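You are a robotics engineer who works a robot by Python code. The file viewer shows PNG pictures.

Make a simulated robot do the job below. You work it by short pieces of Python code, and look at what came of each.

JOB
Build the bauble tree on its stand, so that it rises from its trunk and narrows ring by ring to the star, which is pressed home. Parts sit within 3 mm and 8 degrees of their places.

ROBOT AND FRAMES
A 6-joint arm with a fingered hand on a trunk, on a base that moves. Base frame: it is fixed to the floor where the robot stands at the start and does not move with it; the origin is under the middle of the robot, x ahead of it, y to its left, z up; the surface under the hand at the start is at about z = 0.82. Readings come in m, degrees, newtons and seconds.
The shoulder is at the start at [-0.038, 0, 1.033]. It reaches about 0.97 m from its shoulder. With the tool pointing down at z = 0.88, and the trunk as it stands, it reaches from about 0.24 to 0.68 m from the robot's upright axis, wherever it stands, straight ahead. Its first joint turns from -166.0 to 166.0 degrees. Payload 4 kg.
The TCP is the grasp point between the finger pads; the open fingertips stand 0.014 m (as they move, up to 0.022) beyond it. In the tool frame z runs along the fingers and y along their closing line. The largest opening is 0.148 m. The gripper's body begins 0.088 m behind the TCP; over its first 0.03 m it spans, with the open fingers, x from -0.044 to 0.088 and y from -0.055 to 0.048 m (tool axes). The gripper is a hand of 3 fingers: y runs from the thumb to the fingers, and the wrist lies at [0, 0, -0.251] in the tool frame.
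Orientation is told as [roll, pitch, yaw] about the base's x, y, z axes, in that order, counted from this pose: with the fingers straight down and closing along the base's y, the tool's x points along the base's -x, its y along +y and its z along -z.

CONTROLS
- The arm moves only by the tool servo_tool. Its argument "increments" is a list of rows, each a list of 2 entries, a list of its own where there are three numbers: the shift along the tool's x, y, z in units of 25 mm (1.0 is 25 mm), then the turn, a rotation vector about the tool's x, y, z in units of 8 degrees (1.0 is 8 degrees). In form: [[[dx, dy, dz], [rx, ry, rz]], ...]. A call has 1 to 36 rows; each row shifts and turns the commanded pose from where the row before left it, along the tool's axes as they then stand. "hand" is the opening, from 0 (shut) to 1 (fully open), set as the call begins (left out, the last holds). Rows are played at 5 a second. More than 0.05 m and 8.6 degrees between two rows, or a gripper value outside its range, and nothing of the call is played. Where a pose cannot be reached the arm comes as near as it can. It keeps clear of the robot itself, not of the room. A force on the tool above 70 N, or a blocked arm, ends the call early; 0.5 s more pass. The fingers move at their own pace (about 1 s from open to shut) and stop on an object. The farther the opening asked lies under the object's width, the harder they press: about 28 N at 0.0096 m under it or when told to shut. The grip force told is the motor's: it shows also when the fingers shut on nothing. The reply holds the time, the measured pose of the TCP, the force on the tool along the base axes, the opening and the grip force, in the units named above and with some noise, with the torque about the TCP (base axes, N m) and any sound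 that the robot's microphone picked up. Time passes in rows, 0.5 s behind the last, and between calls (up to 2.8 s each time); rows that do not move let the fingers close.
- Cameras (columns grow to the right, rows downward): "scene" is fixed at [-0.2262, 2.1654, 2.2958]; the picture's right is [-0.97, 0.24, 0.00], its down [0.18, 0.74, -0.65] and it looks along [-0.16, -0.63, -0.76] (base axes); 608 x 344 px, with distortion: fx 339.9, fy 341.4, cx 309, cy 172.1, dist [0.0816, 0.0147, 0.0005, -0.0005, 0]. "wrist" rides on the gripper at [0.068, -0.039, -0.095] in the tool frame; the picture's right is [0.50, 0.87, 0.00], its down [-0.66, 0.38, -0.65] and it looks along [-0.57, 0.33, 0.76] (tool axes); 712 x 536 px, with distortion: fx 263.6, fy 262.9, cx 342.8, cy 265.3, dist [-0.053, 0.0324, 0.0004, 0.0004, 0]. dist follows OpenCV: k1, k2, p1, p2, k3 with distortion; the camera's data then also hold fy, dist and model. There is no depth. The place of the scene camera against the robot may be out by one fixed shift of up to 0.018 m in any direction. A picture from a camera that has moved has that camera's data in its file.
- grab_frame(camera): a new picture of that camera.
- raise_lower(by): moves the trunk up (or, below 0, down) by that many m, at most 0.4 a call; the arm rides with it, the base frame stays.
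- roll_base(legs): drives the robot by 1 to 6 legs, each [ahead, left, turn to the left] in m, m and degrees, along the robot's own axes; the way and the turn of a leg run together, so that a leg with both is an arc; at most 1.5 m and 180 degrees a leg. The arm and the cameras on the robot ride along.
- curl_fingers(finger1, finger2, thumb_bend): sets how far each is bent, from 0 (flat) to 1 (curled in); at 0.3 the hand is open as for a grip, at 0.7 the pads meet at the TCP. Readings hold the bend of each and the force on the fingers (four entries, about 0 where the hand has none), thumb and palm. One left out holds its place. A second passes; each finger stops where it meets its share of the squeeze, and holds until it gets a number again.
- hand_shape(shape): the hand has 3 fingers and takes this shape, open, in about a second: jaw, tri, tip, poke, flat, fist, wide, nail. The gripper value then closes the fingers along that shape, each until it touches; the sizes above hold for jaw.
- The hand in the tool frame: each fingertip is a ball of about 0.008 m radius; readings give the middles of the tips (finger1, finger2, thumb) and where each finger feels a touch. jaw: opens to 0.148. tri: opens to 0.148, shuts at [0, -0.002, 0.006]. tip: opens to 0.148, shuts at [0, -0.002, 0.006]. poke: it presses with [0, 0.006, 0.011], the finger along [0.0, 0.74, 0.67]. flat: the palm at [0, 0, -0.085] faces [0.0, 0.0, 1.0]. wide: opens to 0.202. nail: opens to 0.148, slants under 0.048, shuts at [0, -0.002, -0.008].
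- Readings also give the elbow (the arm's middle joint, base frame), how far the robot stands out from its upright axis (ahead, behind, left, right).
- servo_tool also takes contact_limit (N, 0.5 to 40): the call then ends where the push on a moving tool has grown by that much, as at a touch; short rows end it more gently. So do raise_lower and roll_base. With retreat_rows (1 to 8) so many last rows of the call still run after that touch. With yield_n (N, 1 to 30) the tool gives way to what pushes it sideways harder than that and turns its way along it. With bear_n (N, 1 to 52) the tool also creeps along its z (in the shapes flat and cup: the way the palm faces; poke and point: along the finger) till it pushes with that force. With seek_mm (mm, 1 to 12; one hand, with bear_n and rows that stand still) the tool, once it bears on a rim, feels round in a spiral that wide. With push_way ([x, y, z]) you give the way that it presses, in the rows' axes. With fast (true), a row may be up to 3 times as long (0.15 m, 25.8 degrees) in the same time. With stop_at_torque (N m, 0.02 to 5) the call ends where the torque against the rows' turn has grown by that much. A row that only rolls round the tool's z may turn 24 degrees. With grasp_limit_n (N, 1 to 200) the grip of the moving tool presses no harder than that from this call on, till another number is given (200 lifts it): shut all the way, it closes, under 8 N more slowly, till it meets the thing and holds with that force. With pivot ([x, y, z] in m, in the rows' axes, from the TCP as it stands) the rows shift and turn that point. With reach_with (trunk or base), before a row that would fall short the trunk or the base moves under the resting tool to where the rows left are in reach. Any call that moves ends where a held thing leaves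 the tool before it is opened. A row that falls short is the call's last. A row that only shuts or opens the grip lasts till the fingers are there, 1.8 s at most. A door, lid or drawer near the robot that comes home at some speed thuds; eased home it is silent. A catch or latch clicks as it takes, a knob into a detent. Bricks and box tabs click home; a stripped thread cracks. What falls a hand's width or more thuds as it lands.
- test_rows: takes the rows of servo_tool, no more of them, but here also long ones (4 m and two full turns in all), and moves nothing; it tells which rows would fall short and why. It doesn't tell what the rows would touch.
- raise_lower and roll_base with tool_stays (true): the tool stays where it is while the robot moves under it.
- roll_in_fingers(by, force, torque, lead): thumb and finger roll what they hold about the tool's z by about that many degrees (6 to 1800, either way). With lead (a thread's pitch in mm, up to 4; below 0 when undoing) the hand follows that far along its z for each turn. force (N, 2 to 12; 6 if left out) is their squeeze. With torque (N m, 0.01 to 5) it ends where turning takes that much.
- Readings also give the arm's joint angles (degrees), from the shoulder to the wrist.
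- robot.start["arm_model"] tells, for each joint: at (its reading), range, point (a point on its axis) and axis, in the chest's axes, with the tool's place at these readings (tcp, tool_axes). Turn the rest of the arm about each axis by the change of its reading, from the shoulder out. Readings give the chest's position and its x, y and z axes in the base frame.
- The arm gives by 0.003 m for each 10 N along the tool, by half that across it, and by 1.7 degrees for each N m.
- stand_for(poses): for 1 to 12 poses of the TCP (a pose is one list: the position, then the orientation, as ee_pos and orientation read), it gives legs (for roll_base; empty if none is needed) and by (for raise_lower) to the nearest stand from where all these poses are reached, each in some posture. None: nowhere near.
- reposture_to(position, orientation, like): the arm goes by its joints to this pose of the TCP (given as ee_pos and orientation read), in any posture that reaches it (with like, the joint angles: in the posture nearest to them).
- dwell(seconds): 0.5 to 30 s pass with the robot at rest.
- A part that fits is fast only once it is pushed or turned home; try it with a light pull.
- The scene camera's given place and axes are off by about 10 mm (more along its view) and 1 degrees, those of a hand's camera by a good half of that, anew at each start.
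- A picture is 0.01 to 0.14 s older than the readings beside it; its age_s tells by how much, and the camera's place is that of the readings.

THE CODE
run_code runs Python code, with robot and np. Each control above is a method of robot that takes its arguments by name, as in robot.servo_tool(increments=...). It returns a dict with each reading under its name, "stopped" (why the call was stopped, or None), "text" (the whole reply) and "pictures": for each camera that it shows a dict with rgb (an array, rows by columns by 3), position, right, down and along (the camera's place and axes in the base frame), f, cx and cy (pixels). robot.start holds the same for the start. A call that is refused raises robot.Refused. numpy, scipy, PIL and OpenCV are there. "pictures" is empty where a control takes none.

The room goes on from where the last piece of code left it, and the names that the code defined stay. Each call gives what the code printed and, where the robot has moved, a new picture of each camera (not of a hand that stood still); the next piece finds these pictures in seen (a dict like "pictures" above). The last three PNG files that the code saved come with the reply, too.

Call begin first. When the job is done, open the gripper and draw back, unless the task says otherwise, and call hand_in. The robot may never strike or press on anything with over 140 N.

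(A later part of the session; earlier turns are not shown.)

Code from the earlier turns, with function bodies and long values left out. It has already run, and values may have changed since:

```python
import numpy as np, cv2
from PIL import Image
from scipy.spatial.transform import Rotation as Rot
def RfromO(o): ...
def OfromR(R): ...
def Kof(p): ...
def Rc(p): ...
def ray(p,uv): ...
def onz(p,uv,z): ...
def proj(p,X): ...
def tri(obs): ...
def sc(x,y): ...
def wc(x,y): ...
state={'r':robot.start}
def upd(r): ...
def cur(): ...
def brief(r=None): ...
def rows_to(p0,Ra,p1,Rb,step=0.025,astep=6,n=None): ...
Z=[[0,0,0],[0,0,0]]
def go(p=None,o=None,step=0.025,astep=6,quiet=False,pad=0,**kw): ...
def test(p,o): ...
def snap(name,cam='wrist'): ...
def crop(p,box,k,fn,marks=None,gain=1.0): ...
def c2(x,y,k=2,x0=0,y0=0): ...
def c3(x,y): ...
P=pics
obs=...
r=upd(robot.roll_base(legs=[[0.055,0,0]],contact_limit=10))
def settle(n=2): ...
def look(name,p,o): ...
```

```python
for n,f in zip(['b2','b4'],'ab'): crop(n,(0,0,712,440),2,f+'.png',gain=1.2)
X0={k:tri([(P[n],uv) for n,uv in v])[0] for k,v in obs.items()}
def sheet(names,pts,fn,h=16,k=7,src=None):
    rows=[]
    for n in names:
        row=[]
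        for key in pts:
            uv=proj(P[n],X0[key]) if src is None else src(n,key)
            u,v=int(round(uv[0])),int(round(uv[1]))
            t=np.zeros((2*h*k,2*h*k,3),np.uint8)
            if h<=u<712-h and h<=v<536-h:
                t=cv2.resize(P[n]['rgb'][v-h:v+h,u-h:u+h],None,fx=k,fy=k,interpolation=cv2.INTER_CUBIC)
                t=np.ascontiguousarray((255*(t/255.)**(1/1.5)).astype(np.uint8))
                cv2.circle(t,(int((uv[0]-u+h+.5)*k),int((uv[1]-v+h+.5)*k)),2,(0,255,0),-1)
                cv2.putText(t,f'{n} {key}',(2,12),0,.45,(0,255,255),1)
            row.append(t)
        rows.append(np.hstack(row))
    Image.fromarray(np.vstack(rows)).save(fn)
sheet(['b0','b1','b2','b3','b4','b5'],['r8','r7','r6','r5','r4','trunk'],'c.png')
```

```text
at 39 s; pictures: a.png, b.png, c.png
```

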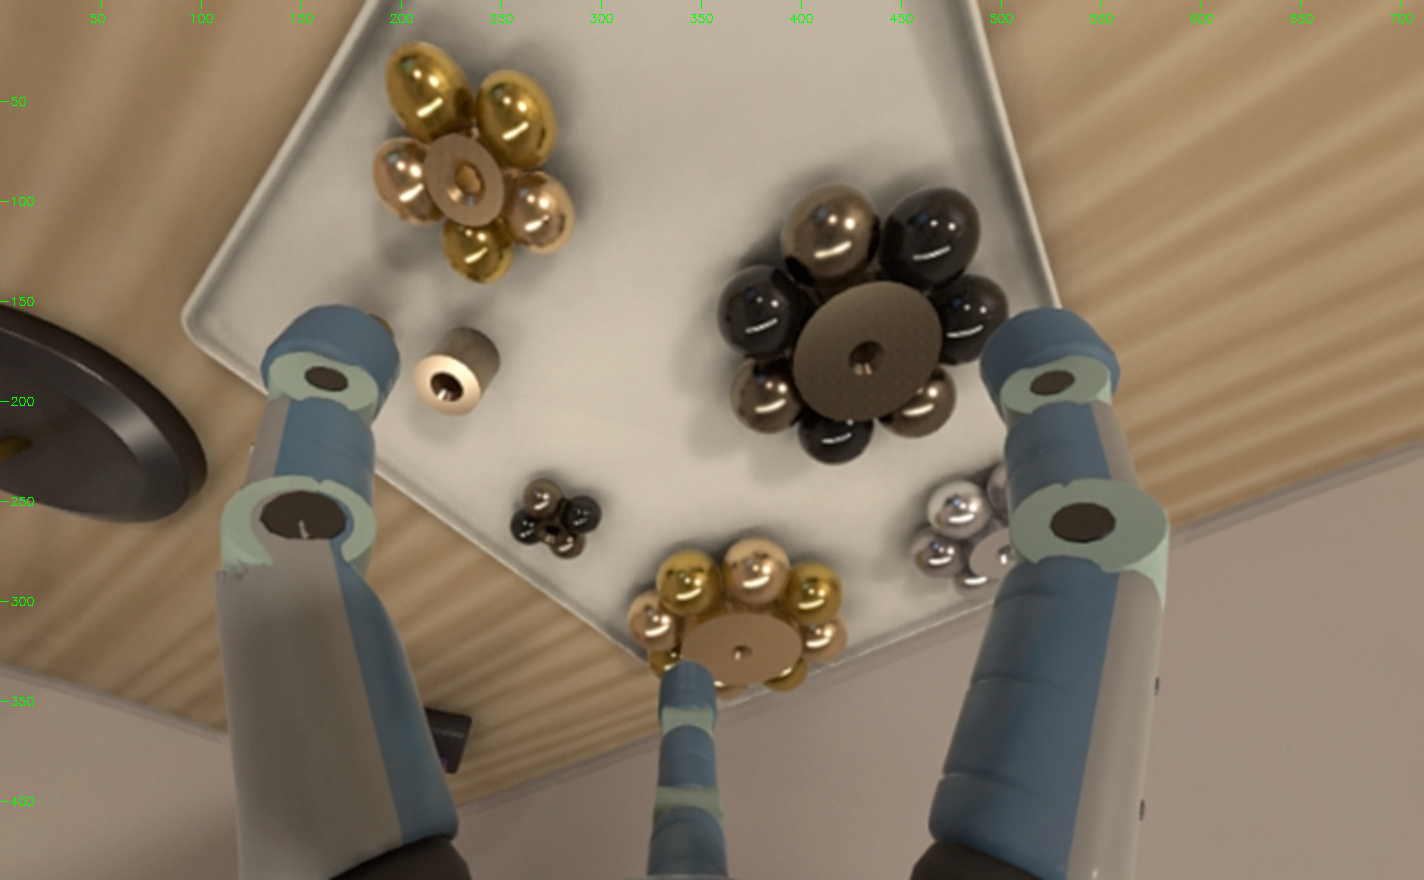

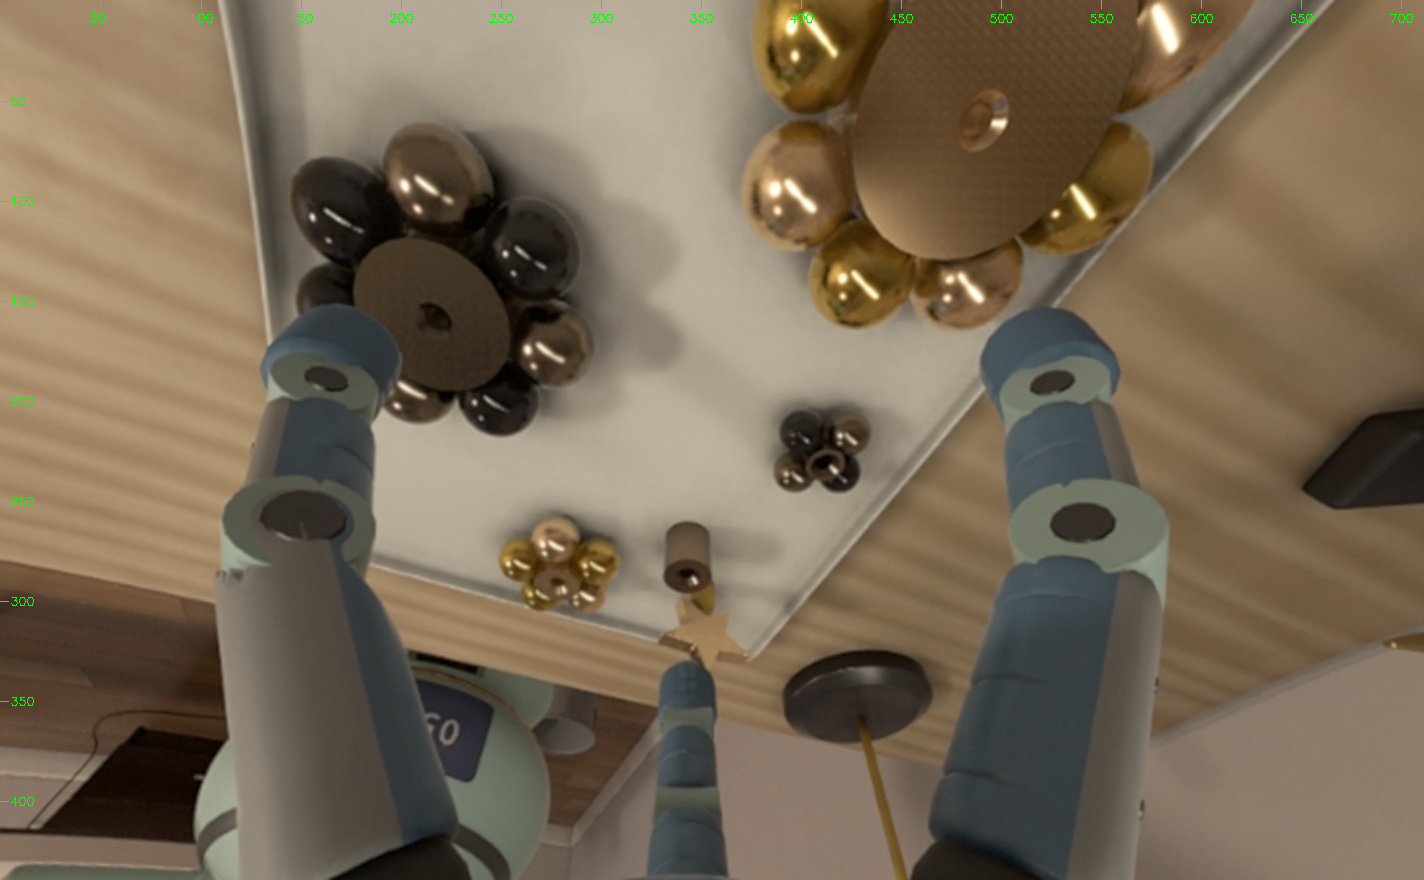

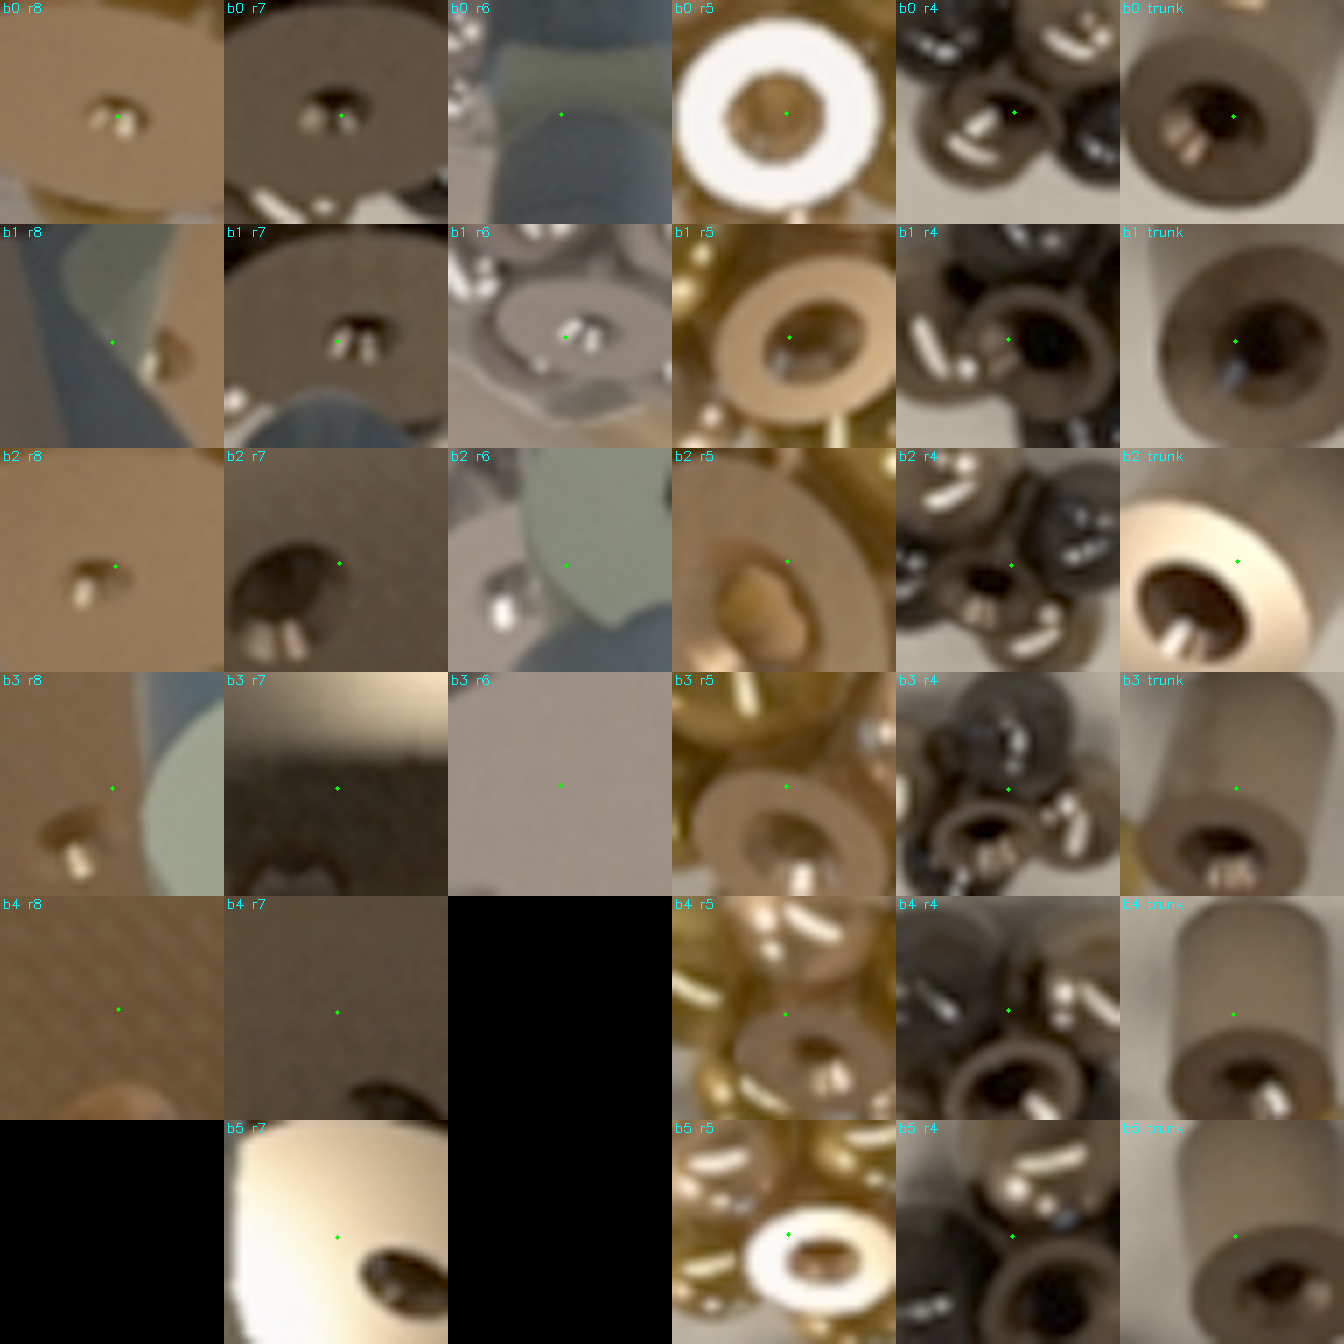

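```python
from scipy.optimize import least_squares
def cb(x,y): return c2(x,y,4,180,0)
def sh(n,key,x,y,h=16,k=7):  # sheet pixel -> image pixel
    uv=proj(P[n],X0[key]);u,v=int(round(uv[0])),int(round(uv[1]))
    return (u-h+((x%224)+.5)/k-.5,v-h+((y%224)+.5)/k-.5)
O={
'r8':[('b0',sh('b0','r8',118,116)),('b2',sh('b2','r8',98,580)),('b3',sh('b3','r8',73,843)),('b4',c2(984,121))],
'r7':[('b0',sh('b0','r7',333,113)),('b1',sh('b1','r7',361,339)),('b2',sh('b2','r7',286,603)),('b3',c2(702,256)),('b4',c2(434,318)),('b5',sh('b5','r7',408,1283))],
'r6':[('b1',sh('b1','r6',584,332)),('b3',c2(1192,122))],
'r5':[('b0',sh('b0','r5',776,116)),('b1',sh('b1','r5',814,342)),('b2',c2(465,181)),('b3',sh('b3','r5',793,853)),('b4',sh('b4','r5',820,1064)),('b5',sh('b5','r5',824,1261))],
'r4':[('b1',sh('b1','r4',1040,351)),('b2',sh('b2','r4',984,595)),('b3',sh('b3','r4',987,843)),('b4',sh('b4','r4',1013,1092)),('b5',sh('b5','r4',1054,1315))],
'trunk':[('b0',sh('b0','trunk',1215,124)),('b1',sh('b1','trunk',1271,354)),('b2',sh('b2','trunk',1194,613)),('b3',sh('b3','trunk',1222,858)),('b4',sh('b4','trunk',1253,1089)),('b5',sh('b5','trunk',1281,1293))],
}
Oa={k:list(v) for k,v in O.items()}
for k in O: Oa[k]+=obs[k]
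Oa['tip']=obs['tip']+[('k2',(85,57))];Oa['foot']=obs['foot']+[('k1',c2(461,174))]
def corr(p,c,e=None):
    q=dict(p);R=Rc(p);t=np.array(p['position'])+R@c[:3];R=R@Rot.from_rotvec(c[3:6]).as_matrix()
    if e is not None: t=t+e[:3];R=Rot.from_rotvec(e[3:]).as_matrix()@R
    q['position']=t;q['right'],q['down'],q['along']=R.T;return q
def BA(O,sp=0.0004,sr=0.001,verbose=True):
    keys=list(O);names=sorted({n for v in O.values() for n,_ in v})
    x0=np.r_[np.zeros(6),np.concatenate([tri([(P[n],uv) for n,uv in O[k]])[0] for k in keys]),np.zeros(6*len(names))]
    m=6+3*len(keys)
    def f(x,ret=False):
        C={n:corr(P[n],x[:6],x[m+6*i:m+6*i+6]) for i,n in enumerate(names)}
        res=[];d={}
        for j,k in enumerate(keys):
            for n,uv in O[k]:
                e=proj(C[n],x[6+3*j:9+3*j])-np.array(uv);res+=list(e/0.4);d[k,n]=e
        e=x[m:].reshape(-1,6)
        res+=list((e/np.array([sp]*3+[sr]*3)).ravel())+list(x[:3]/0.006)+list(x[3:6]/0.012)
        return d if ret else np.array(res)
    s=least_squares(f,x0,loss='soft_l1',x_scale=0.001)
    cov=np.linalg.inv(s.jac.T@s.jac)
    print('cam',(s.x[:3]*1000).round(2),np.degrees(s.x[3:6]).round(2),'sd',(np.sqrt(np.diag(cov))[:3]*1000).round(2),np.degrees(np.sqrt(np.diag(cov))[3:6]).round(2),'cost',s.cost)
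    d=f(s.x,True);X={}
    for j,k in enumerate(keys):
        X[k]=s.x[6+3*j:9+3*j]
        if verbose: print(k,X[k].round(4),(np.sqrt(np.diag(cov))[6+3*j:9+3*j]*1000).round(1),[(n,round(float(np.linalg.norm(d[k,n])),1)) for n,_ in O[k]])
    if verbose: print({n:(s.x[m+6*i:m+6*i+3]*1000).round(1).tolist() for i,n in enumerate(names)})
    return s.x[:6],X
cal,X1=BA(O); cal2,X2=BA(Oa)
for n in ['b0','b1','b3','a1']:
    p,R=P[n]['tcp'];print(R.T@(P[n]['position']-p),(R.T@Rc(P[n]))[:,2])
```

```text
cam [-1.75 -5.5  -3.66] [-0.24  0.11 -0.4 ] sd [1.33 5.63 6.24] [0.12 0.29 0.33] cost 9.674593753030395
r8 [0.6417 0.2975 0.861 ] [1.9 1.4 8.7] [('b0', 0.1), ('b2', 0.6), ('b3', 0.4), ('b4', 0.5)]
r7 [0.4835 0.4327 0.8571] [0.9 1.2 8.7] [('b0', 0.2), ('b1', 0.1), ('b2', 0.1), ('b3', 0.3), ('b4', 0.4), ('b5', 0.1)]
r6 [0.6455 0.4724 0.8504] [2.2 2.1 8.7] [('b1', 0.0), ('b3', 0.0)]
r5 [0.3509 0.3262 0.8467] [1.1 0.8 8.7] [('b0', 0.1), ('b1', 0.1), ('b2', 0.3), ('b3', 0.2), ('b4', 0.6), ('b5', 0.0)]
r4 [0.5061 0.2406 0.8416] [0.8 0.8 8.7] [('b1', 0.3), ('b2', 0.5), ('b3', 0.3), ('b4', 0.3), ('b5', 0.5)]
trunk [0.4055 0.2633 0.8521] [0.7 0.7 8.7] [('b0', 0.3), ('b1', 0.2), ('b2', 0.3), ('b3', 0.0), ('b4', 0.2), ('b5', 0.2)]
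{'b0': [0.1, 0.1, 0.0], 'b1': [0.3, -0.0, 0.1], 'b2': [-0.1, -0.1, -0.1], 'b3': [0.0, 0.1, -0.1], 'b4': [0.0, 0.1, -0.1], 'b5': [-0.3, -0.3, 0.2]}
cam [ -0.46  -2.25 -10.53] [-0.28 -0.11 -0.28] sd [0.66 2.25 2.4 ] [0.09 0.11 0.14] cost 22.879792198949453
r8 [0.6439 0.2964 0.8655] [0.8 0.7 3.4] [('b0', 0.1), ('b2', 0.6), ('b3', 0.4), ('b4', 0.4), ('a1', 0.3), ('a2', 0.2), ('a3', 0.3)]
r7 [0.4842 0.4342 0.8618] [0.5 0.6 3.4] [('b0', 0.3), ('b1', 0.2), ('b2', 0.1), ('b3', 0.2), ('b4', 0.4), ('b5', 0.1), ('a1', 0.2), ('a2', 0.4), ('a3', 0.2)]
r6 [0.6476 0.4736 0.8559] [1.2 0.9 3.5] [('b1', 0.4), ('b3', 0.1), ('a1', 0.3), ('a2', 0.3), ('a3', 0.5)]
r5 [0.3494 0.3268 0.8512] [0.5 0.4 3.4] [('b0', 0.1), ('b1', 0.0), ('b2', 0.4), ('b3', 0.2), ('b4', 0.5), ('b5', 0.0), ('a2', 0.1), ('a3', 0.2)]
r4 [0.5062 0.2393 0.8457] [0.4 0.4 3.4] [('b1', 0.1), ('b2', 0.7), ('b3', 0.4), ('b4', 0.3), ('b5', 0.6), ('a1', 0.3), ('a2', 0.4), ('a3', 0.3)]
trunk [0.4044 0.2628 0.8565] [0.4 0.4 3.4] [('b0', 0.1), ('b1', 0.3), ('b2', 0.4), ('b3', 0.1), ('b4', 0.2), ('b5', 0.2), ('a1', 0.9), ('a2', 0.4), ('a3', 0.2)]
tip [0.3197 0.0354 1.064 ] [0.8 0.6 3.2] [('a1', 0.2), ('a2', 0.3), ('k2', 0.2)]
foot [0.3178 0.0348 0.8416] [1.  0.7 3. ] [('a1', 0.2), ('a2', 0.2), ('k1', 0.0)]
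{'a1': [-0.0, 0.1, 0.1], 'a2': [0.0, -0.6, 0.0], 'a3': [-0.0, 0.0, -0.1], 'b0': [-0.3, 0.3, -0.0], 'b1': [0.1, -0.3, 0.0], 'b2': [0.0, -0.2, -0.1], 'b3': [-0.0, 0.3, -0.1], 'b4': [0.0, 0.2, -0.1], 'b5': [-0.3, -0.4, 0.2], 'k1': [0.0, 0.0, -0.0], 'k2': [1.1, 0.3, 0.0]}
[ 0.0679     -0.04123623 -0.09387211] [-0.5655      0.32517777  0.7578687 ]
[ 0.06804548 -0.03796302 -0.0938664 ] [-0.56739428  0.326426    0.75597087]
[ 0.06629589 -0.03898096 -0.09431304] [-0.56534925  0.32986013  0.7559711 ]
[ 0.06883061 -0.03998524 -0.09453036] [-0.56653156  0.32750965  0.75622954]
at 39 s; pictures: none, as the robot has not moved
```

```python
Oa['r8']+=[('s1',c2(727,278))];Oa['r7']+=[('s1',c2(1026,261)),('k1',c2(603,698))];Oa['r6']+=[('s1',c2(884,373)),('k1',c2(495,797))]
Oa['r4']+=[('s1',c2(763,69)),('k1',c2(447,554))];Oa['r5']+=[('k1',c2(658,536))];Oa['trunk']+=[('k1',c2(561,516))]
cal,X1=BA(Oa)
for i in range(6):
    r=robot.grab_frame(camera='wrist');p=r['pictures']['wrist']
    print(r.get('time_s'),r.get('ee_pos'),r.get('orientation'),p['position'],p['along'])
    r=settle(1);print('   ',r['time_s'],r['ee_pos'],r['orientation'],r['chest position'],list(r['pictures']), r['pictures']['wrist']['position'] if r['pictures'] else None)
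```

```text
cam [ -0.42  -1.59 -11.52] [-0.31 -0.1  -0.36] sd [0.62 1.03 0.81] [0.08 0.1  0.09] cost 33.809513366963806
r8 [0.6439 0.2967 0.8669] [0.8 0.5 1.6] [('b0', 0.1), ('b2', 0.6), ('b3', 0.4), ('b4', 0.5), ('a1', 0.2), ('a2', 0.2), ('a3', 0.3), ('s1', 0.2)]
r7 [0.4839 0.4342 0.8629] [0.4 0.5 1.6] [('b0', 0.4), ('b1', 0.1), ('b2', 0.1), ('b3', 0.2), ('b4', 0.4), ('b5', 0.1), ('a1', 0.3), ('a2', 0.5), ('a3', 0.2), ('s1', 1.3), ('k1', 0.4)]
r6 [0.6472 0.4738 0.8576] [1.1 0.8 1.8] [('b1', 0.5), ('b3', 0.2), ('a1', 0.2), ('a2', 0.3), ('a3', 0.4), ('s1', 0.4), ('k1', 0.2)]
r5 [0.3494 0.3265 0.8525] [0.5 0.4 1.5] [('b0', 0.1), ('b1', 0.0), ('b2', 0.5), ('b3', 0.1), ('b4', 0.5), ('b5', 0.0), ('a2', 0.1), ('a3', 0.2), ('k1', 1.0)]
r4 [0.5063 0.2393 0.8471] [0.4 0.4 1.5] [('b1', 0.2), ('b2', 0.7), ('b3', 0.4), ('b4', 0.4), ('b5', 0.6), ('a1', 0.3), ('a2', 0.4), ('a3', 0.3), ('s1', 0.6), ('k1', 1.1)]
trunk [0.4044 0.2626 0.8578] [0.3 0.3 1.5] [('b0', 0.1), ('b1', 0.3), ('b2', 0.3), ('b3', 0.1), ('b4', 0.2), ('b5', 0.2), ('a1', 0.9), ('a2', 0.4), ('a3', 0.2), ('k1', 0.3)]
tip [0.3198 0.0354 1.0651] [0.7 0.6 1.3] [('a1', 0.2), ('a2', 0.4), ('k2', 0.2)]
foot [0.3185 0.035  0.8405] [0.8 0.7 2.1] [('a1', 0.2), ('a2', 0.3), ('k1', 0.1)]
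{'a1': [0.1, 0.1, 0.1], 'a2': [0.1, -0.5, -0.0], 'a3': [-0.1, -0.0, -0.1], 'b0': [-0.3, 0.2, -0.1], 'b1': [0.2, -0.3, 0.0], 'b2': [-0.0, -0.2, -0.1], 'b3': [-0.1, 0.3, 0.0], 'b4': [0.0, 0.2, -0.1], 'b5': [-0.3, -0.4, 0.2], 'k1': [-0.0, 0.2, 0.3], 'k2': [0.9, 0.3, -0.0], 's1': [0.0, -0.0, -0.1]}
None None None [0.5943 0.2429 1.0759] [-0.6147  0.2176 -0.7582]
    39.7 [0.5215, 0.2696, 0.981] [0.3, 0.3, 130.1] [-0.0457, 0.3558, 1.1379] [] None
None None None [0.5944 0.243  1.0759] [-0.615   0.2168 -0.7581]
    40.0 [0.5215, 0.2697, 0.981] [0.3, 0.3, 130.2] [-0.0457, 0.3559, 1.1379] [] None
None None None [0.5944 0.2431 1.0759] [-0.6151  0.2167 -0.7581]
    40.3 [0.5215, 0.2697, 0.981] [0.3, 0.3, 130.2] [-0.0457, 0.3559, 1.1379] [] None
None None None [0.5944 0.2431 1.0759] [-0.6151  0.2167 -0.7581]
    40.6 [0.5215, 0.2697, 0.981] [0.3, 0.3, 130.2] [-0.0457, 0.3559, 1.1379] [] None
None None None [0.5944 0.2431 1.0759] [-0.6151  0.2167 -0.7581]
    40.9 [0.5215, 0.2697, 0.981] [0.3, 0.3, 130.2] [-0.0457, 0.3559, 1.1379] [] None
None None None [0.5944 0.2431 1.0759] [-0.6151  0.2167 -0.7581]
    41.2 [0.5215, 0.2697, 0.981] [0.3, 0.3, 130.2] [-0.0457, 0.3559, 1.1379] [] None
at 41 s; pictures: scene, wrist
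```

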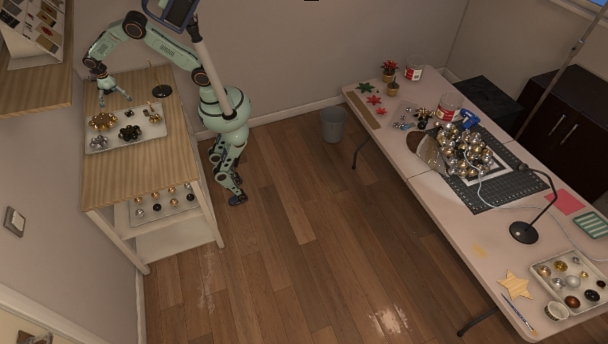

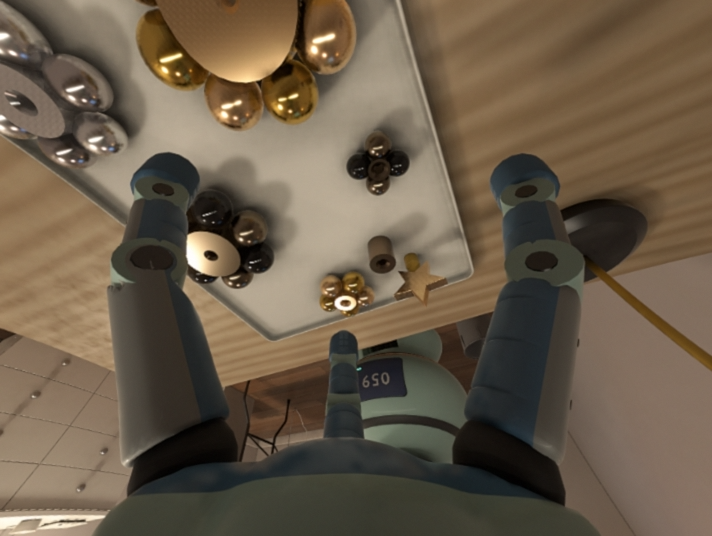

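```python
for n in P:
    if n.startswith('sc'): continue
    p,R=P[n]['tcp'];print(n,((R.T@(P[n]['position']-p))*1000).round(1),(R.T@Rc(P[n]))[:,2].round(4),P[n]['age_s'])
r=state['r'];p,R=cur();q=robot.grab_frame(camera='wrist');print(q.keys(),q['text']);q=q['pictures']['wrist'];print(R.T@(q['position']-p),R.T@Rc(q))
```

```text
a0 [ 67.5 -38.8 -96.3] [-0.5647  0.3279  0.7574] 0.028
a1 [ 68.8 -40.  -94.5] [-0.5665  0.3275  0.7562] 0.026
a2 [ 67.3 -39.3 -95.1] [-0.567   0.3262  0.7564] 0.029
a3 [ 65.7 -40.5 -94.7] [-0.5658  0.329   0.7561] 0.033
s1 [ 67.9 -38.6 -96.2] [-0.5671  0.3275  0.7557] 0.037
k1 [ 67.1 -40.  -94.8] [-0.5668  0.3266  0.7563] 0.045
k2 [ 66.4 -39.7 -94.3] [-0.5649  0.3282  0.757 ] 0.033
k3 [ 67.4 -40.6 -94. ] [-0.567   0.3256  0.7566] 0.037
b0 [ 67.9 -41.2 -93.9] [-0.5655  0.3252  0.7579] 0.029
b1 [ 68.  -38.  -93.9] [-0.5674  0.3264  0.756 ] 0.05
b2 [ 66.6 -39.2 -94.4] [-0.5661  0.3272  0.7567] 0.043
b3 [ 66.3 -39.  -94.3] [-0.5653  0.3299  0.756 ] 0.049
b4 [ 67.8 -36.9 -94.6] [-0.5678  0.3271  0.7555] 0.038
b5 [ 67.8 -38.2 -94.6] [-0.5664  0.3274  0.7564] 0.043
dict_keys(['stopped', 'text', 'taken', 'pictures']) taken
[ 0.06786681 -0.03801599 -0.0947463 ] [[ 4.99385394e-01 -6.55605112e-01 -5.66497296e-01]
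 [ 8.66358341e-01  3.78298248e-01  3.25981826e-01]
 [ 6.50940462e-04 -6.53569914e-01  7.56861396e-01]]
at 41 s; pictures: none, as the robot has not moved
```

```python
go([0.48,0.30,1.0],[0,0,-170],quiet=True)
go([0.45,0.30,1.0],[0,0,-60],quiet=True)
kin=[]
for b in (0.1,0.2,0.3,0.35,0.4,0.45,0.5,0.55,0.6,0.65,0.68):
    r=upd(robot.curl_fingers(finger1=b,finger2=b,thumb_bend=b)); print(b,r['bend'],r['fingertips'],r['opening'],r['finger forces']); kin.append((b,r['fingertips']))
    if b in(0.1,0.5,0.68): snap('f%d'%(b*100))
print(r['text'])
for n,f in zip(['f10','f50','f68'],'abc'): crop(n,(0,0,712,536),1.5,f+'.png',gain=1.2)
```

```text
0.1 [0.1, 0.1, 0.06] [[0.0915, 0.0524, -0.0066], [-0.0912, 0.0517, -0.0072], [-0.0004, -0.1036, -0.0079]] 0.1656 [0.0, 0.1, 0.0, 0.0, 0.0, 0.1]
0.2 [0.2, 0.2, 0.09] [[0.0818, 0.0473, 0.0005], [-0.0813, 0.047, 0.0001], [-0.0004, -0.0947, -0.0009]] 0.1474 [0.0, 0.1, 0.0, 0.0, 0.1, 0.0]
0.3 [0.3, 0.3, 0.3] [[0.0715, 0.041, 0.0068], [-0.0709, 0.0408, 0.0059], [-0.0002, -0.0826, 0.0069]] 0.1273 [0.0, 0.0, 0.0, 0.0, 0.1, 0.1]
0.35 [0.35, 0.35, 0.34] [[0.0632, 0.0365, 0.0062], [-0.0629, 0.0357, 0.0054], [0.0001, -0.0728, 0.006]] 0.1105 [0.0, 0.0, 0.0, 0.0, 0.0, 0.0]
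0.4 [0.4, 0.4, 0.38] [[0.0552, 0.0319, 0.0051], [-0.0548, 0.0325, 0.0061], [-0.0004, -0.0644, 0.0056]] 0.0954 [0.0, 0.1, 0.1, 0.1, 0.0, 0.1]
0.45 [0.45, 0.45, 0.44] [[0.0472, 0.0272, 0.0059], [-0.0477, 0.0271, 0.0061], [0.0006, -0.054, 0.0064]] 0.0791 [0.0, 0.0, 0.0, 0.1, 0.0, 0.1]
0.5 [0.5, 0.5, 0.5] [[0.0398, 0.023, 0.0054], [-0.0401, 0.0234, 0.0062], [0.0001, -0.0452, 0.0051]] 0.0639 [0.0, 0.0, 0.1, 0.0, 0.0, 0.0]
0.55 [0.55, 0.55, 0.56] [[0.0306, 0.0182, 0.0059], [-0.0313, 0.0176, 0.0065], [-0.0001, -0.0338, 0.006]] 0.0468 [0.0, 0.0, 0.1, 0.0, 0.0, 0.1]
0.6 [0.6, 0.6, 0.61] [[0.0231, 0.0132, 0.0054], [-0.0226, 0.0124, 0.0059], [-0.0005, -0.0272, 0.0051]] 0.0312 [0.1, 0.0, 0.1, 0.1, 0.0, 0.0]
0.65 [0.65, 0.65, 0.65] [[0.0142, 0.0081, 0.0058], [-0.0148, 0.0082, 0.0061], [0.0001, -0.0183, 0.0058]] 0.0151 [0.0, 0.0, 0.0, 0.1, 0.0, 0.1]
0.68 [0.68, 0.68, 0.68] [[0.011, 0.0056, 0.0064], [-0.0114, 0.0056, 0.0066], [-0.0004, -0.012, 0.0055]] 0.0057 [0.0, 0.0, 0.0, 0.1, 0.0, 0.0]
time_s: 58.1
ee_pos: [0.449, 0.3004, 1.0009]
orientation: [0.1, -0.1, -59.9]
force: [0.2, 0.5, 1.0]
mean force: [0.36, 0.19, -0.19]
ft_torque: [-0.03, 0.01, -0.01]
opening: 0.0057
gripper_force: 0.1
shape: fingers
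bend: [0.68, 0.68, 0.68]
finger forces: [0.0, 0.0, 0.0, 0.1, 0.0, 0.0]
fingertips: [[0.011, 0.0056, 0.0064], [-0.0114, 0.0056, 0.0066], [-0.0004, -0.012, 0.0055]]
joint angles: [15.6, 17.9, 0.0, 108.4, 2.6, 46.7, -39.6]
elbow: [0.1758, 0.3437, 1.4613]
trunk travel left (down, up): [-0.284, 0.033]
robot x, y, heading: [0.0094, 0.3615, 7.9]
stands out: [0.487, 0.271, 0.348, 0.26]
chest position: [-0.0457, 0.3559, 1.1379]
chest axes: [[0.9833, 0.1349, -0.1223], [-0.1359, 0.9907, 0.0], [0.1212, 0.0166, 0.9925]]
at 58 s; pictures: scene, wrist, a.png, b.png, c.png
```

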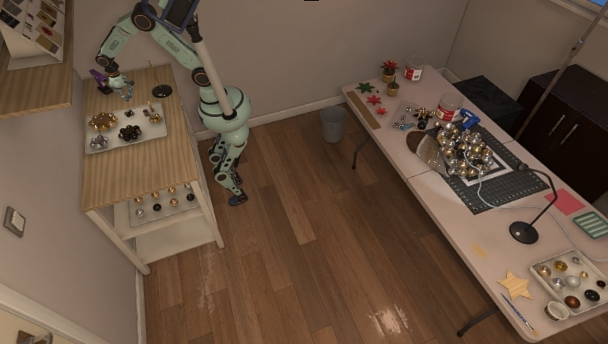

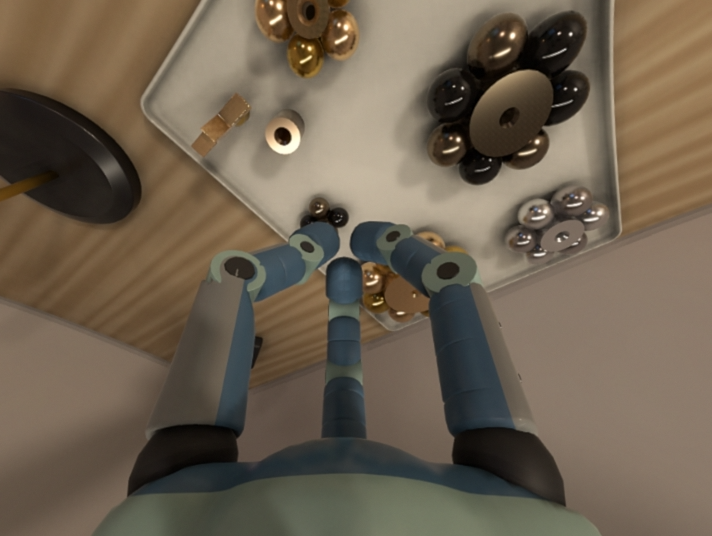

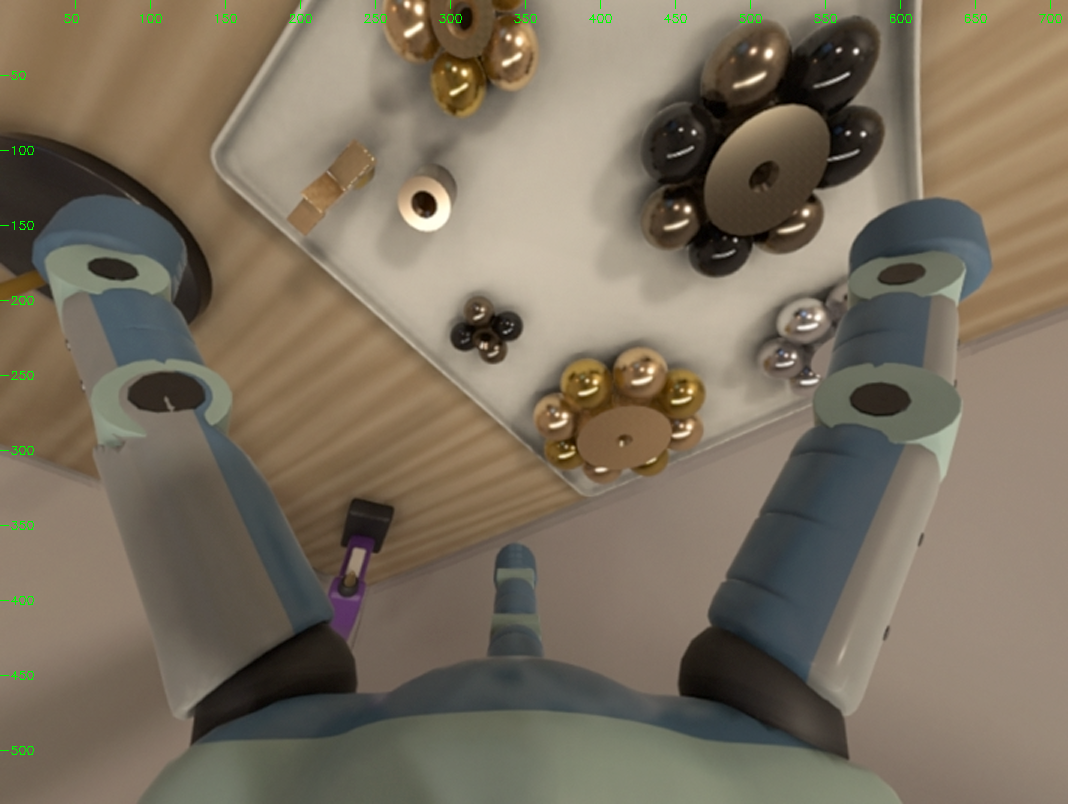

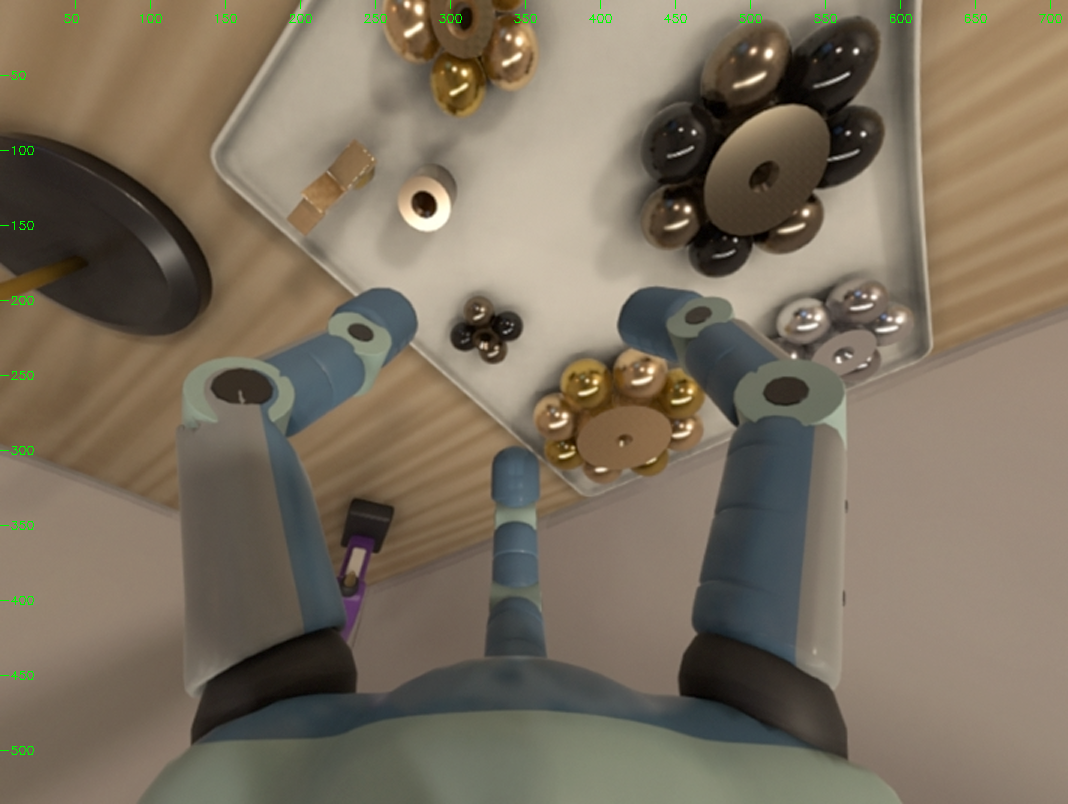

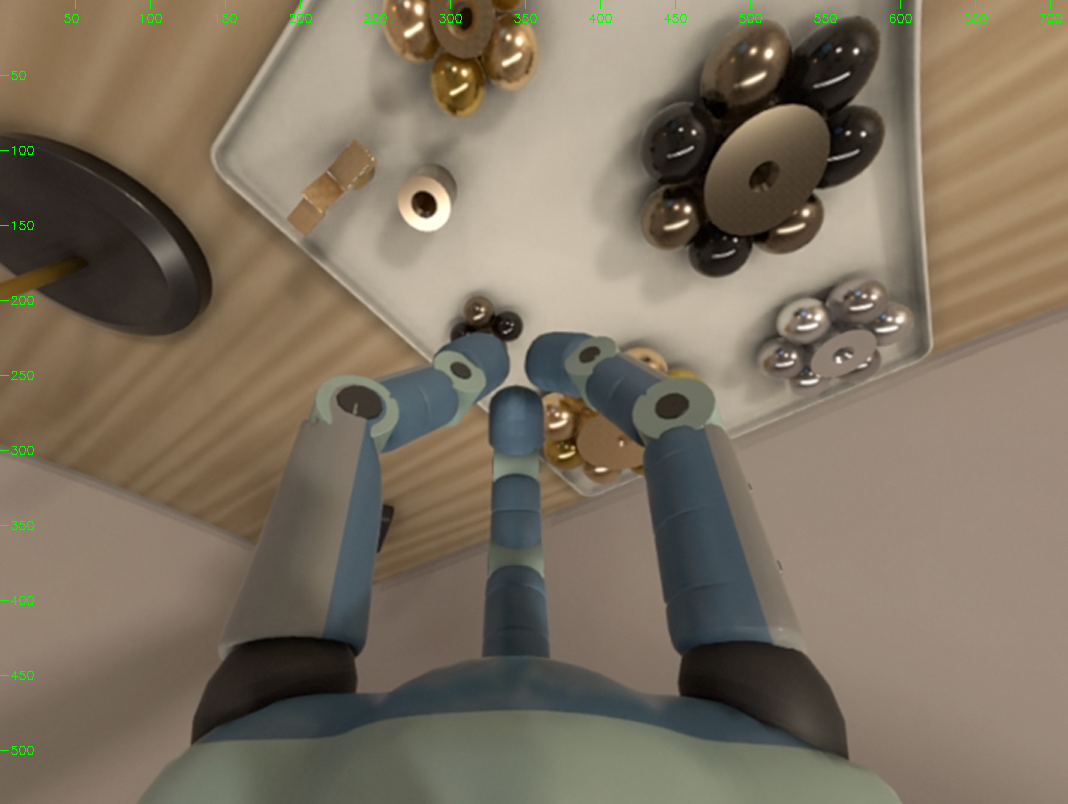

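```python
def C(n): return corr(P[n],cal)
TC=np.array([0.0674,-0.0392,-0.0947])
_R=np.mean([P[n]['tcp'][1].T@Rc(P[n]) for n in P if not n.startswith('sc')],0);U,_,Vt=np.linalg.svd(_R);RTC=U@Vt
def toolpose(p):   # tool pose from the raw camera pose
    R=Rc(p)@RTC.T;return np.array(p['position'])-R@TC,R
CT=dict(P['b0']);CT['position']=TC;CT['right'],CT['down'],CT['along']=RTC.T;CT=corr(CT,cal);print(CT['position'],CT['along'])
def sph(p,X,r,n=24):
    d=np.array(X)-p['position'];L=np.linalg.norm(d);d/=L
    a=np.cross(d,[0.3,0.5,0.8]);a/=np.linalg.norm(a);b=np.cross(d,a)
    rr=r*np.sqrt(1-(r/L)**2);c=np.array(X)-d*r*r/L;t=np.linspace(0,2*np.pi,n,endpoint=False)
    return proj(p,c+rr*(np.outer(np.cos(t),a)+np.outer(np.sin(t),b)))
def circ(p,X,r,n=24,ax=(0,0,1)):
    ax=np.array(ax,float);a=np.cross(ax,[0.3,0.8,0.1]);a/=np.linalg.norm(a);b=np.cross(ax,a)
    t=np.linspace(0,2*np.pi,n,endpoint=False);return proj(p,np.array(X)+r*(np.outer(np.cos(t),a)+np.outer(np.sin(t),b)))
m=np.vstack([sph(CT,t,0.008) for t in kin[-1][1]])
crop('f68',(270,190,420,320),8,'a.png',marks=m,gain=1.3)
def rect(n,c,z,half=0.09,res=0.0004):
    N=int(2*half/res);g=(np.arange(N)+.5)*res-half
    XX,YY=np.meshgrid(c[0]+g,c[1]-g);uv=proj(C(n),np.c_[XX.ravel(),YY.ravel(),np.full(N*N,z)]).reshape(N,N,2).astype(np.float32)
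    im=cv2.remap(P[n]['rgb'],uv[...,0],uv[...,1],cv2.INTER_CUBIC);im=np.ascontiguousarray((255*(im/255.)**(1/1.4)).astype(np.uint8))
    cv2.circle(im,(N//2,N//2),2,(0,255,0),-1);cv2.putText(im,n,(3,14),0,.5,(0,255,255),1);return im
Image.fromarray(np.vstack([np.hstack([rect('f10',X1['r8'],.844),rect('b3',X1['r7'],.843),rect('f68',X1['r6'],.84)]),np.hstack([rect('b0',X1['r5'],.838),rect('b5',X1['r4'],.835),rect('b1',X1['trunk'],.858)])])).save('b.png')
```

```text
[ 0.07475672 -0.04393557 -0.10237787] [-0.57081147  0.32788594  0.75277159]
at 58 s; pictures: a.png, b.png
```

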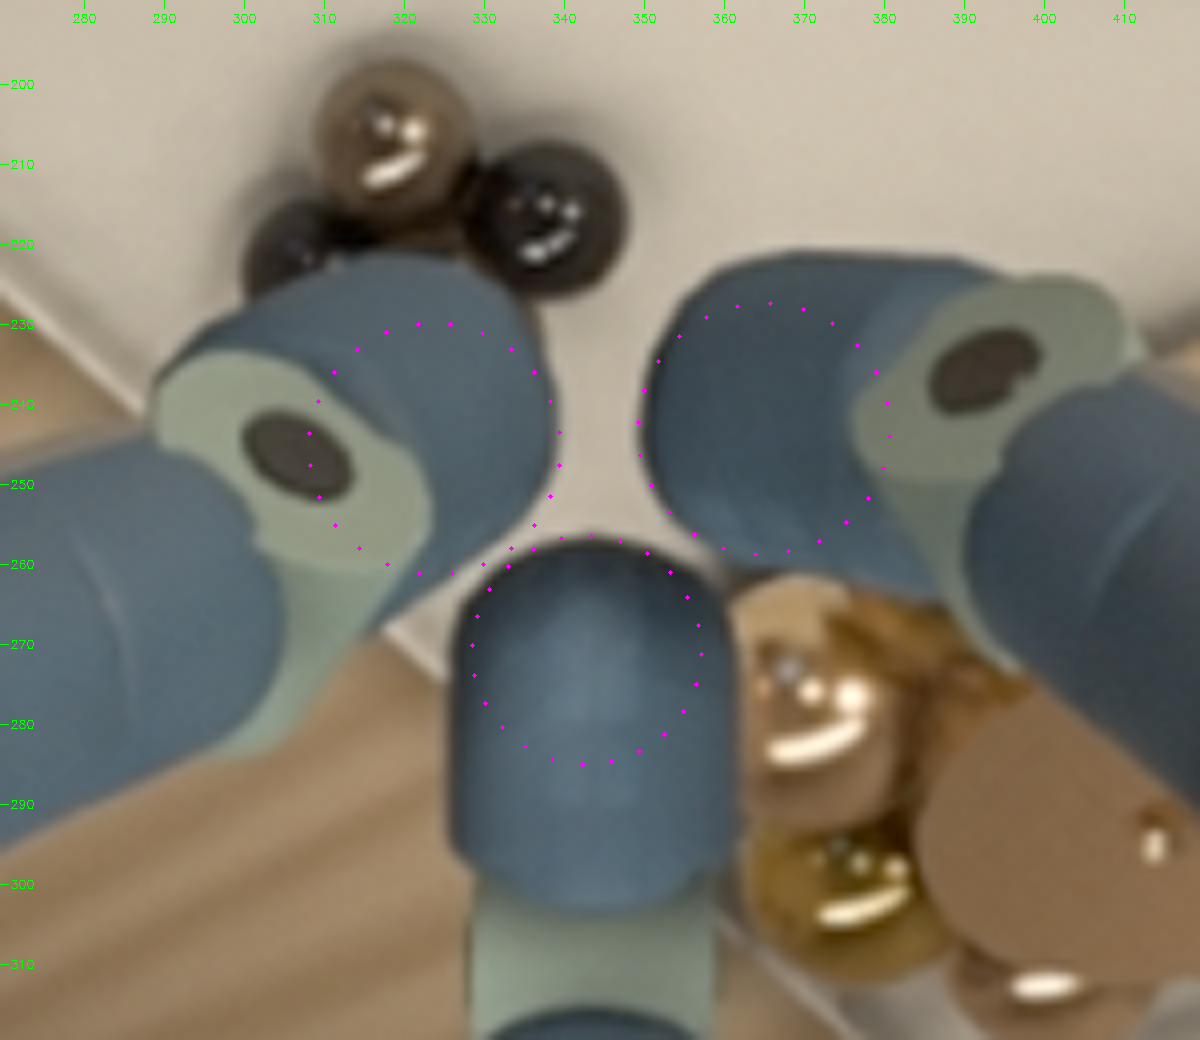

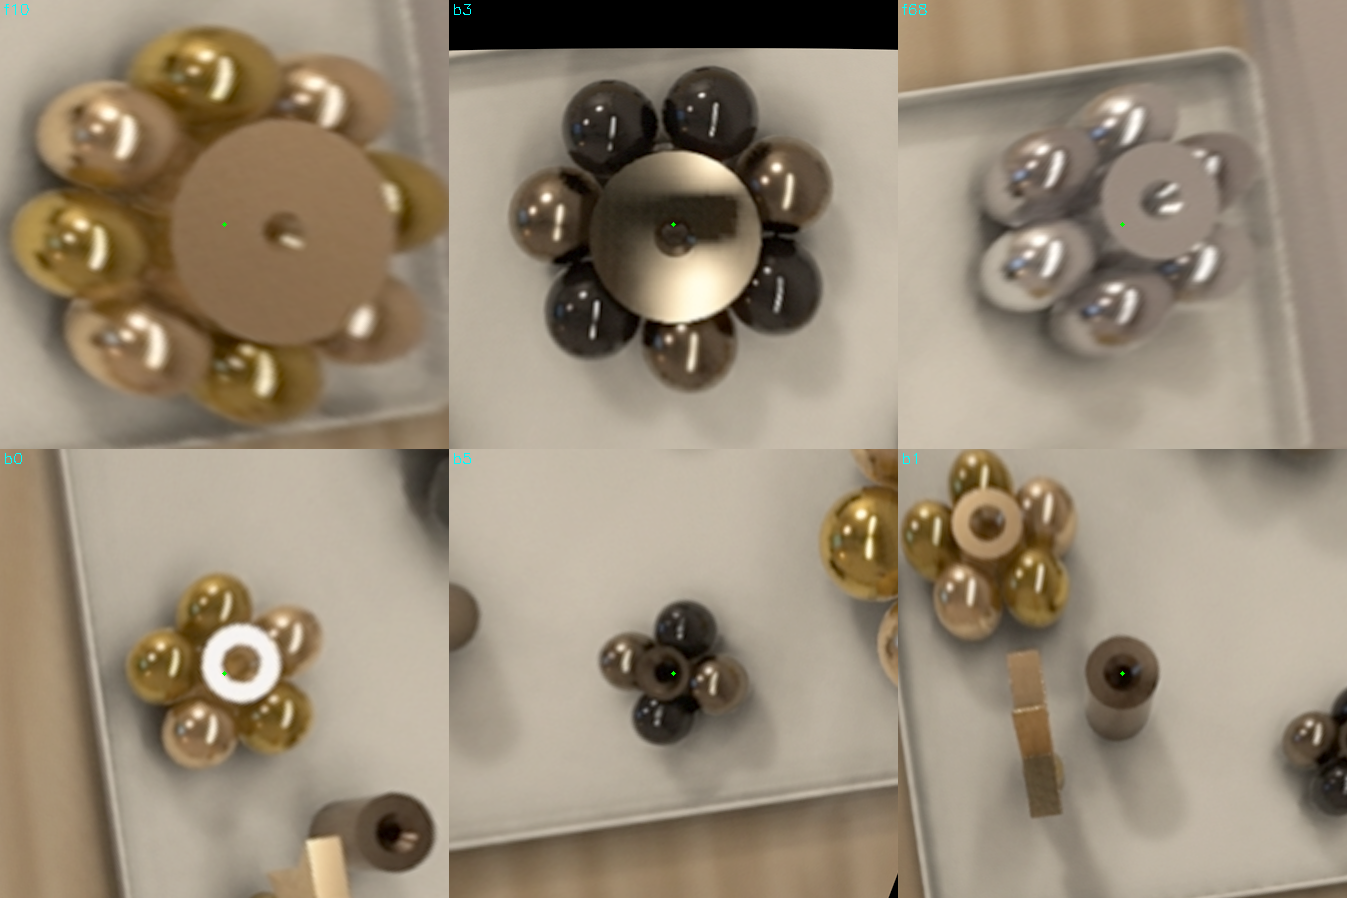

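```python
from scipy.optimize import minimize
from scipy.ndimage import map_coordinates, gaussian_filter
def ringpts(c,zc,Rr,ph,N):
    a=np.radians(ph)+np.arange(N)*2*np.pi/N;return np.c_[c[0]+Rr*np.cos(a),c[1]+Rr*np.sin(a),np.full(N,zc)]
def sil3(o,X,r,n=40):
    d=X-o;L=np.linalg.norm(d);d=d/L;a=np.cross(d,[0.3,0.5,0.8]);a/=np.linalg.norm(a);b=np.cross(d,a)
    rr=r*np.sqrt(1-(r/L)**2);c=X-d*r*r/L;t=np.linspace(0,2*np.pi,n,endpoint=False)
    return c+rr*(np.outer(np.cos(t),a)+np.outer(np.sin(t),b))
def outer_mask(o,B,rb,ctr,ztop,rh):
    M=[]
    for i,b in enumerate(B):
        S=sil3(o,b,rb);D=S-o;D/=np.linalg.norm(D,axis=1)[:,None];ok=np.ones(len(S),bool)
        for j,b2 in enumerate(B):
            if j!=i: ok&=np.linalg.norm(np.cross(D,b2-o),axis=1)>rb*1.1
        for z in np.linspace(2*B[0,2]-ztop,ztop,6):
            H=o+D*((z-o[2])/D[:,2])[:,None];ok&=np.linalg.norm(H[:,:2]-ctr[:2],axis=1)>rh*1.1
        M.append(ok)
    return M
G={}
def gray(n):
    if n not in G: G[n]=[gaussian_filter(P[n]['rgb'][...,c].astype(float),0.7) for c in range(3)]
    return G[n]
def samp(n,uv): return np.array([map_coordinates(g,[uv[:,1],uv[:,0]],order=1,mode='nearest') for g in gray(n)])
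def fitring(key,N,x0,rh,views):
    x=np.array(x0,float);sc_=np.array([1e-3]*5+[1.])
    for w in (0.0016,0.0006):
        Ms={n:outer_mask(C(n)['position'],ringpts(x[:2],x[2],x[3],x[5],N),x[4],x[:2],X1[key][2],rh) for n in views}
        Cs={n:C(n) for n in views}
        def f(y):
            y=x+y*sc_;B=ringpts(y[:2],y[2],y[3],y[5],N);s=0
            for n in views:
                o=Cs[n]['position']
                a=np.vstack([sil3(o,b,y[4]-w)[m] for b,m in zip(B,Ms[n])]);b_=np.vstack([sil3(o,b,y[4]+w)[m] for b,m in zip(B,Ms[n])])
                s+=np.sqrt(np.linalg.norm(samp(n,proj(Cs[n],a))-samp(n,proj(Cs[n],b_)),axis=0)+5).sum()
            return -s
        s=minimize(f,np.zeros(6),method='Powell',bounds=[(-3,3)]*5+[(-5,5)],options=dict(xtol=.02,ftol=1e-4));x=x+s.x*sc_
    print(key,x.round(4),'top',X1[key].round(4));return x
RG={}
RG['r8']=fitring('r8',8,[*X1['r8'][:2],.844,.0595,.021,7],.04,['f10','b2','b4','b5','b3','s1'])
RG['r7']=fitring('r7',7,[*X1['r7'][:2],.843,.046,.0185,20.7],.03,['f10','b2','b3','b4','b1','b0'])
RG['r6']=fitring('r6',6,[*X1['r6'][:2],.84,.036,.017,26],.021,['f68','b1','b3','s1'])
RG['r5']=fitring('r5',5,[*X1['r5'][:2],.838,.026,.0145,28],.015,['b0','b1','b2','b3','b4'])
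RG['r4']=fitring('r4',4,[*X1['r4'][:2],.835,.018,.0115,73],.01,['b0','b1','b2','b3','b4','b5'])
NB=dict(r8=8,r7=7,r6=6,r5=5,r4=4)
def ringmarks(p,k):
    x=RG[k];return np.vstack([sph(p,b,x[4],20) for b in ringpts(x[:2],x[2],x[3],x[5],NB[k])])
for n,f in (('f10','a'),('b3','b')):
    crop(n,(180,0,660,340),3,f+'.png',marks=np.vstack([ringmarks(C(n),k) for k in RG]),gain=1.3)
```

```text
r8 [0.6446 0.2969 0.8443 0.059  0.0206 8.26  ] top [0.6439 0.2967 0.8669]
r7 [4.83400e-01 4.34400e-01 8.43400e-01 4.63000e-02 1.88000e-02 2.06388e+01] top [0.4839 0.4342 0.8629]
r6 [6.44100e-01 4.73500e-01 8.40600e-01 3.46000e-02 1.59000e-02 2.93831e+01] top [0.6472 0.4738 0.8576]
r5 [3.49300e-01 3.26700e-01 8.38500e-01 2.64000e-02 1.35000e-02 2.90618e+01] top [0.3494 0.3265 0.8525]
r4 [5.06400e-01 2.39700e-01 8.35500e-01 1.83000e-02 1.13000e-02 7.55738e+01] top [0.5063 0.2393 0.8471]
at 58 s; pictures: a.png, b.png
```

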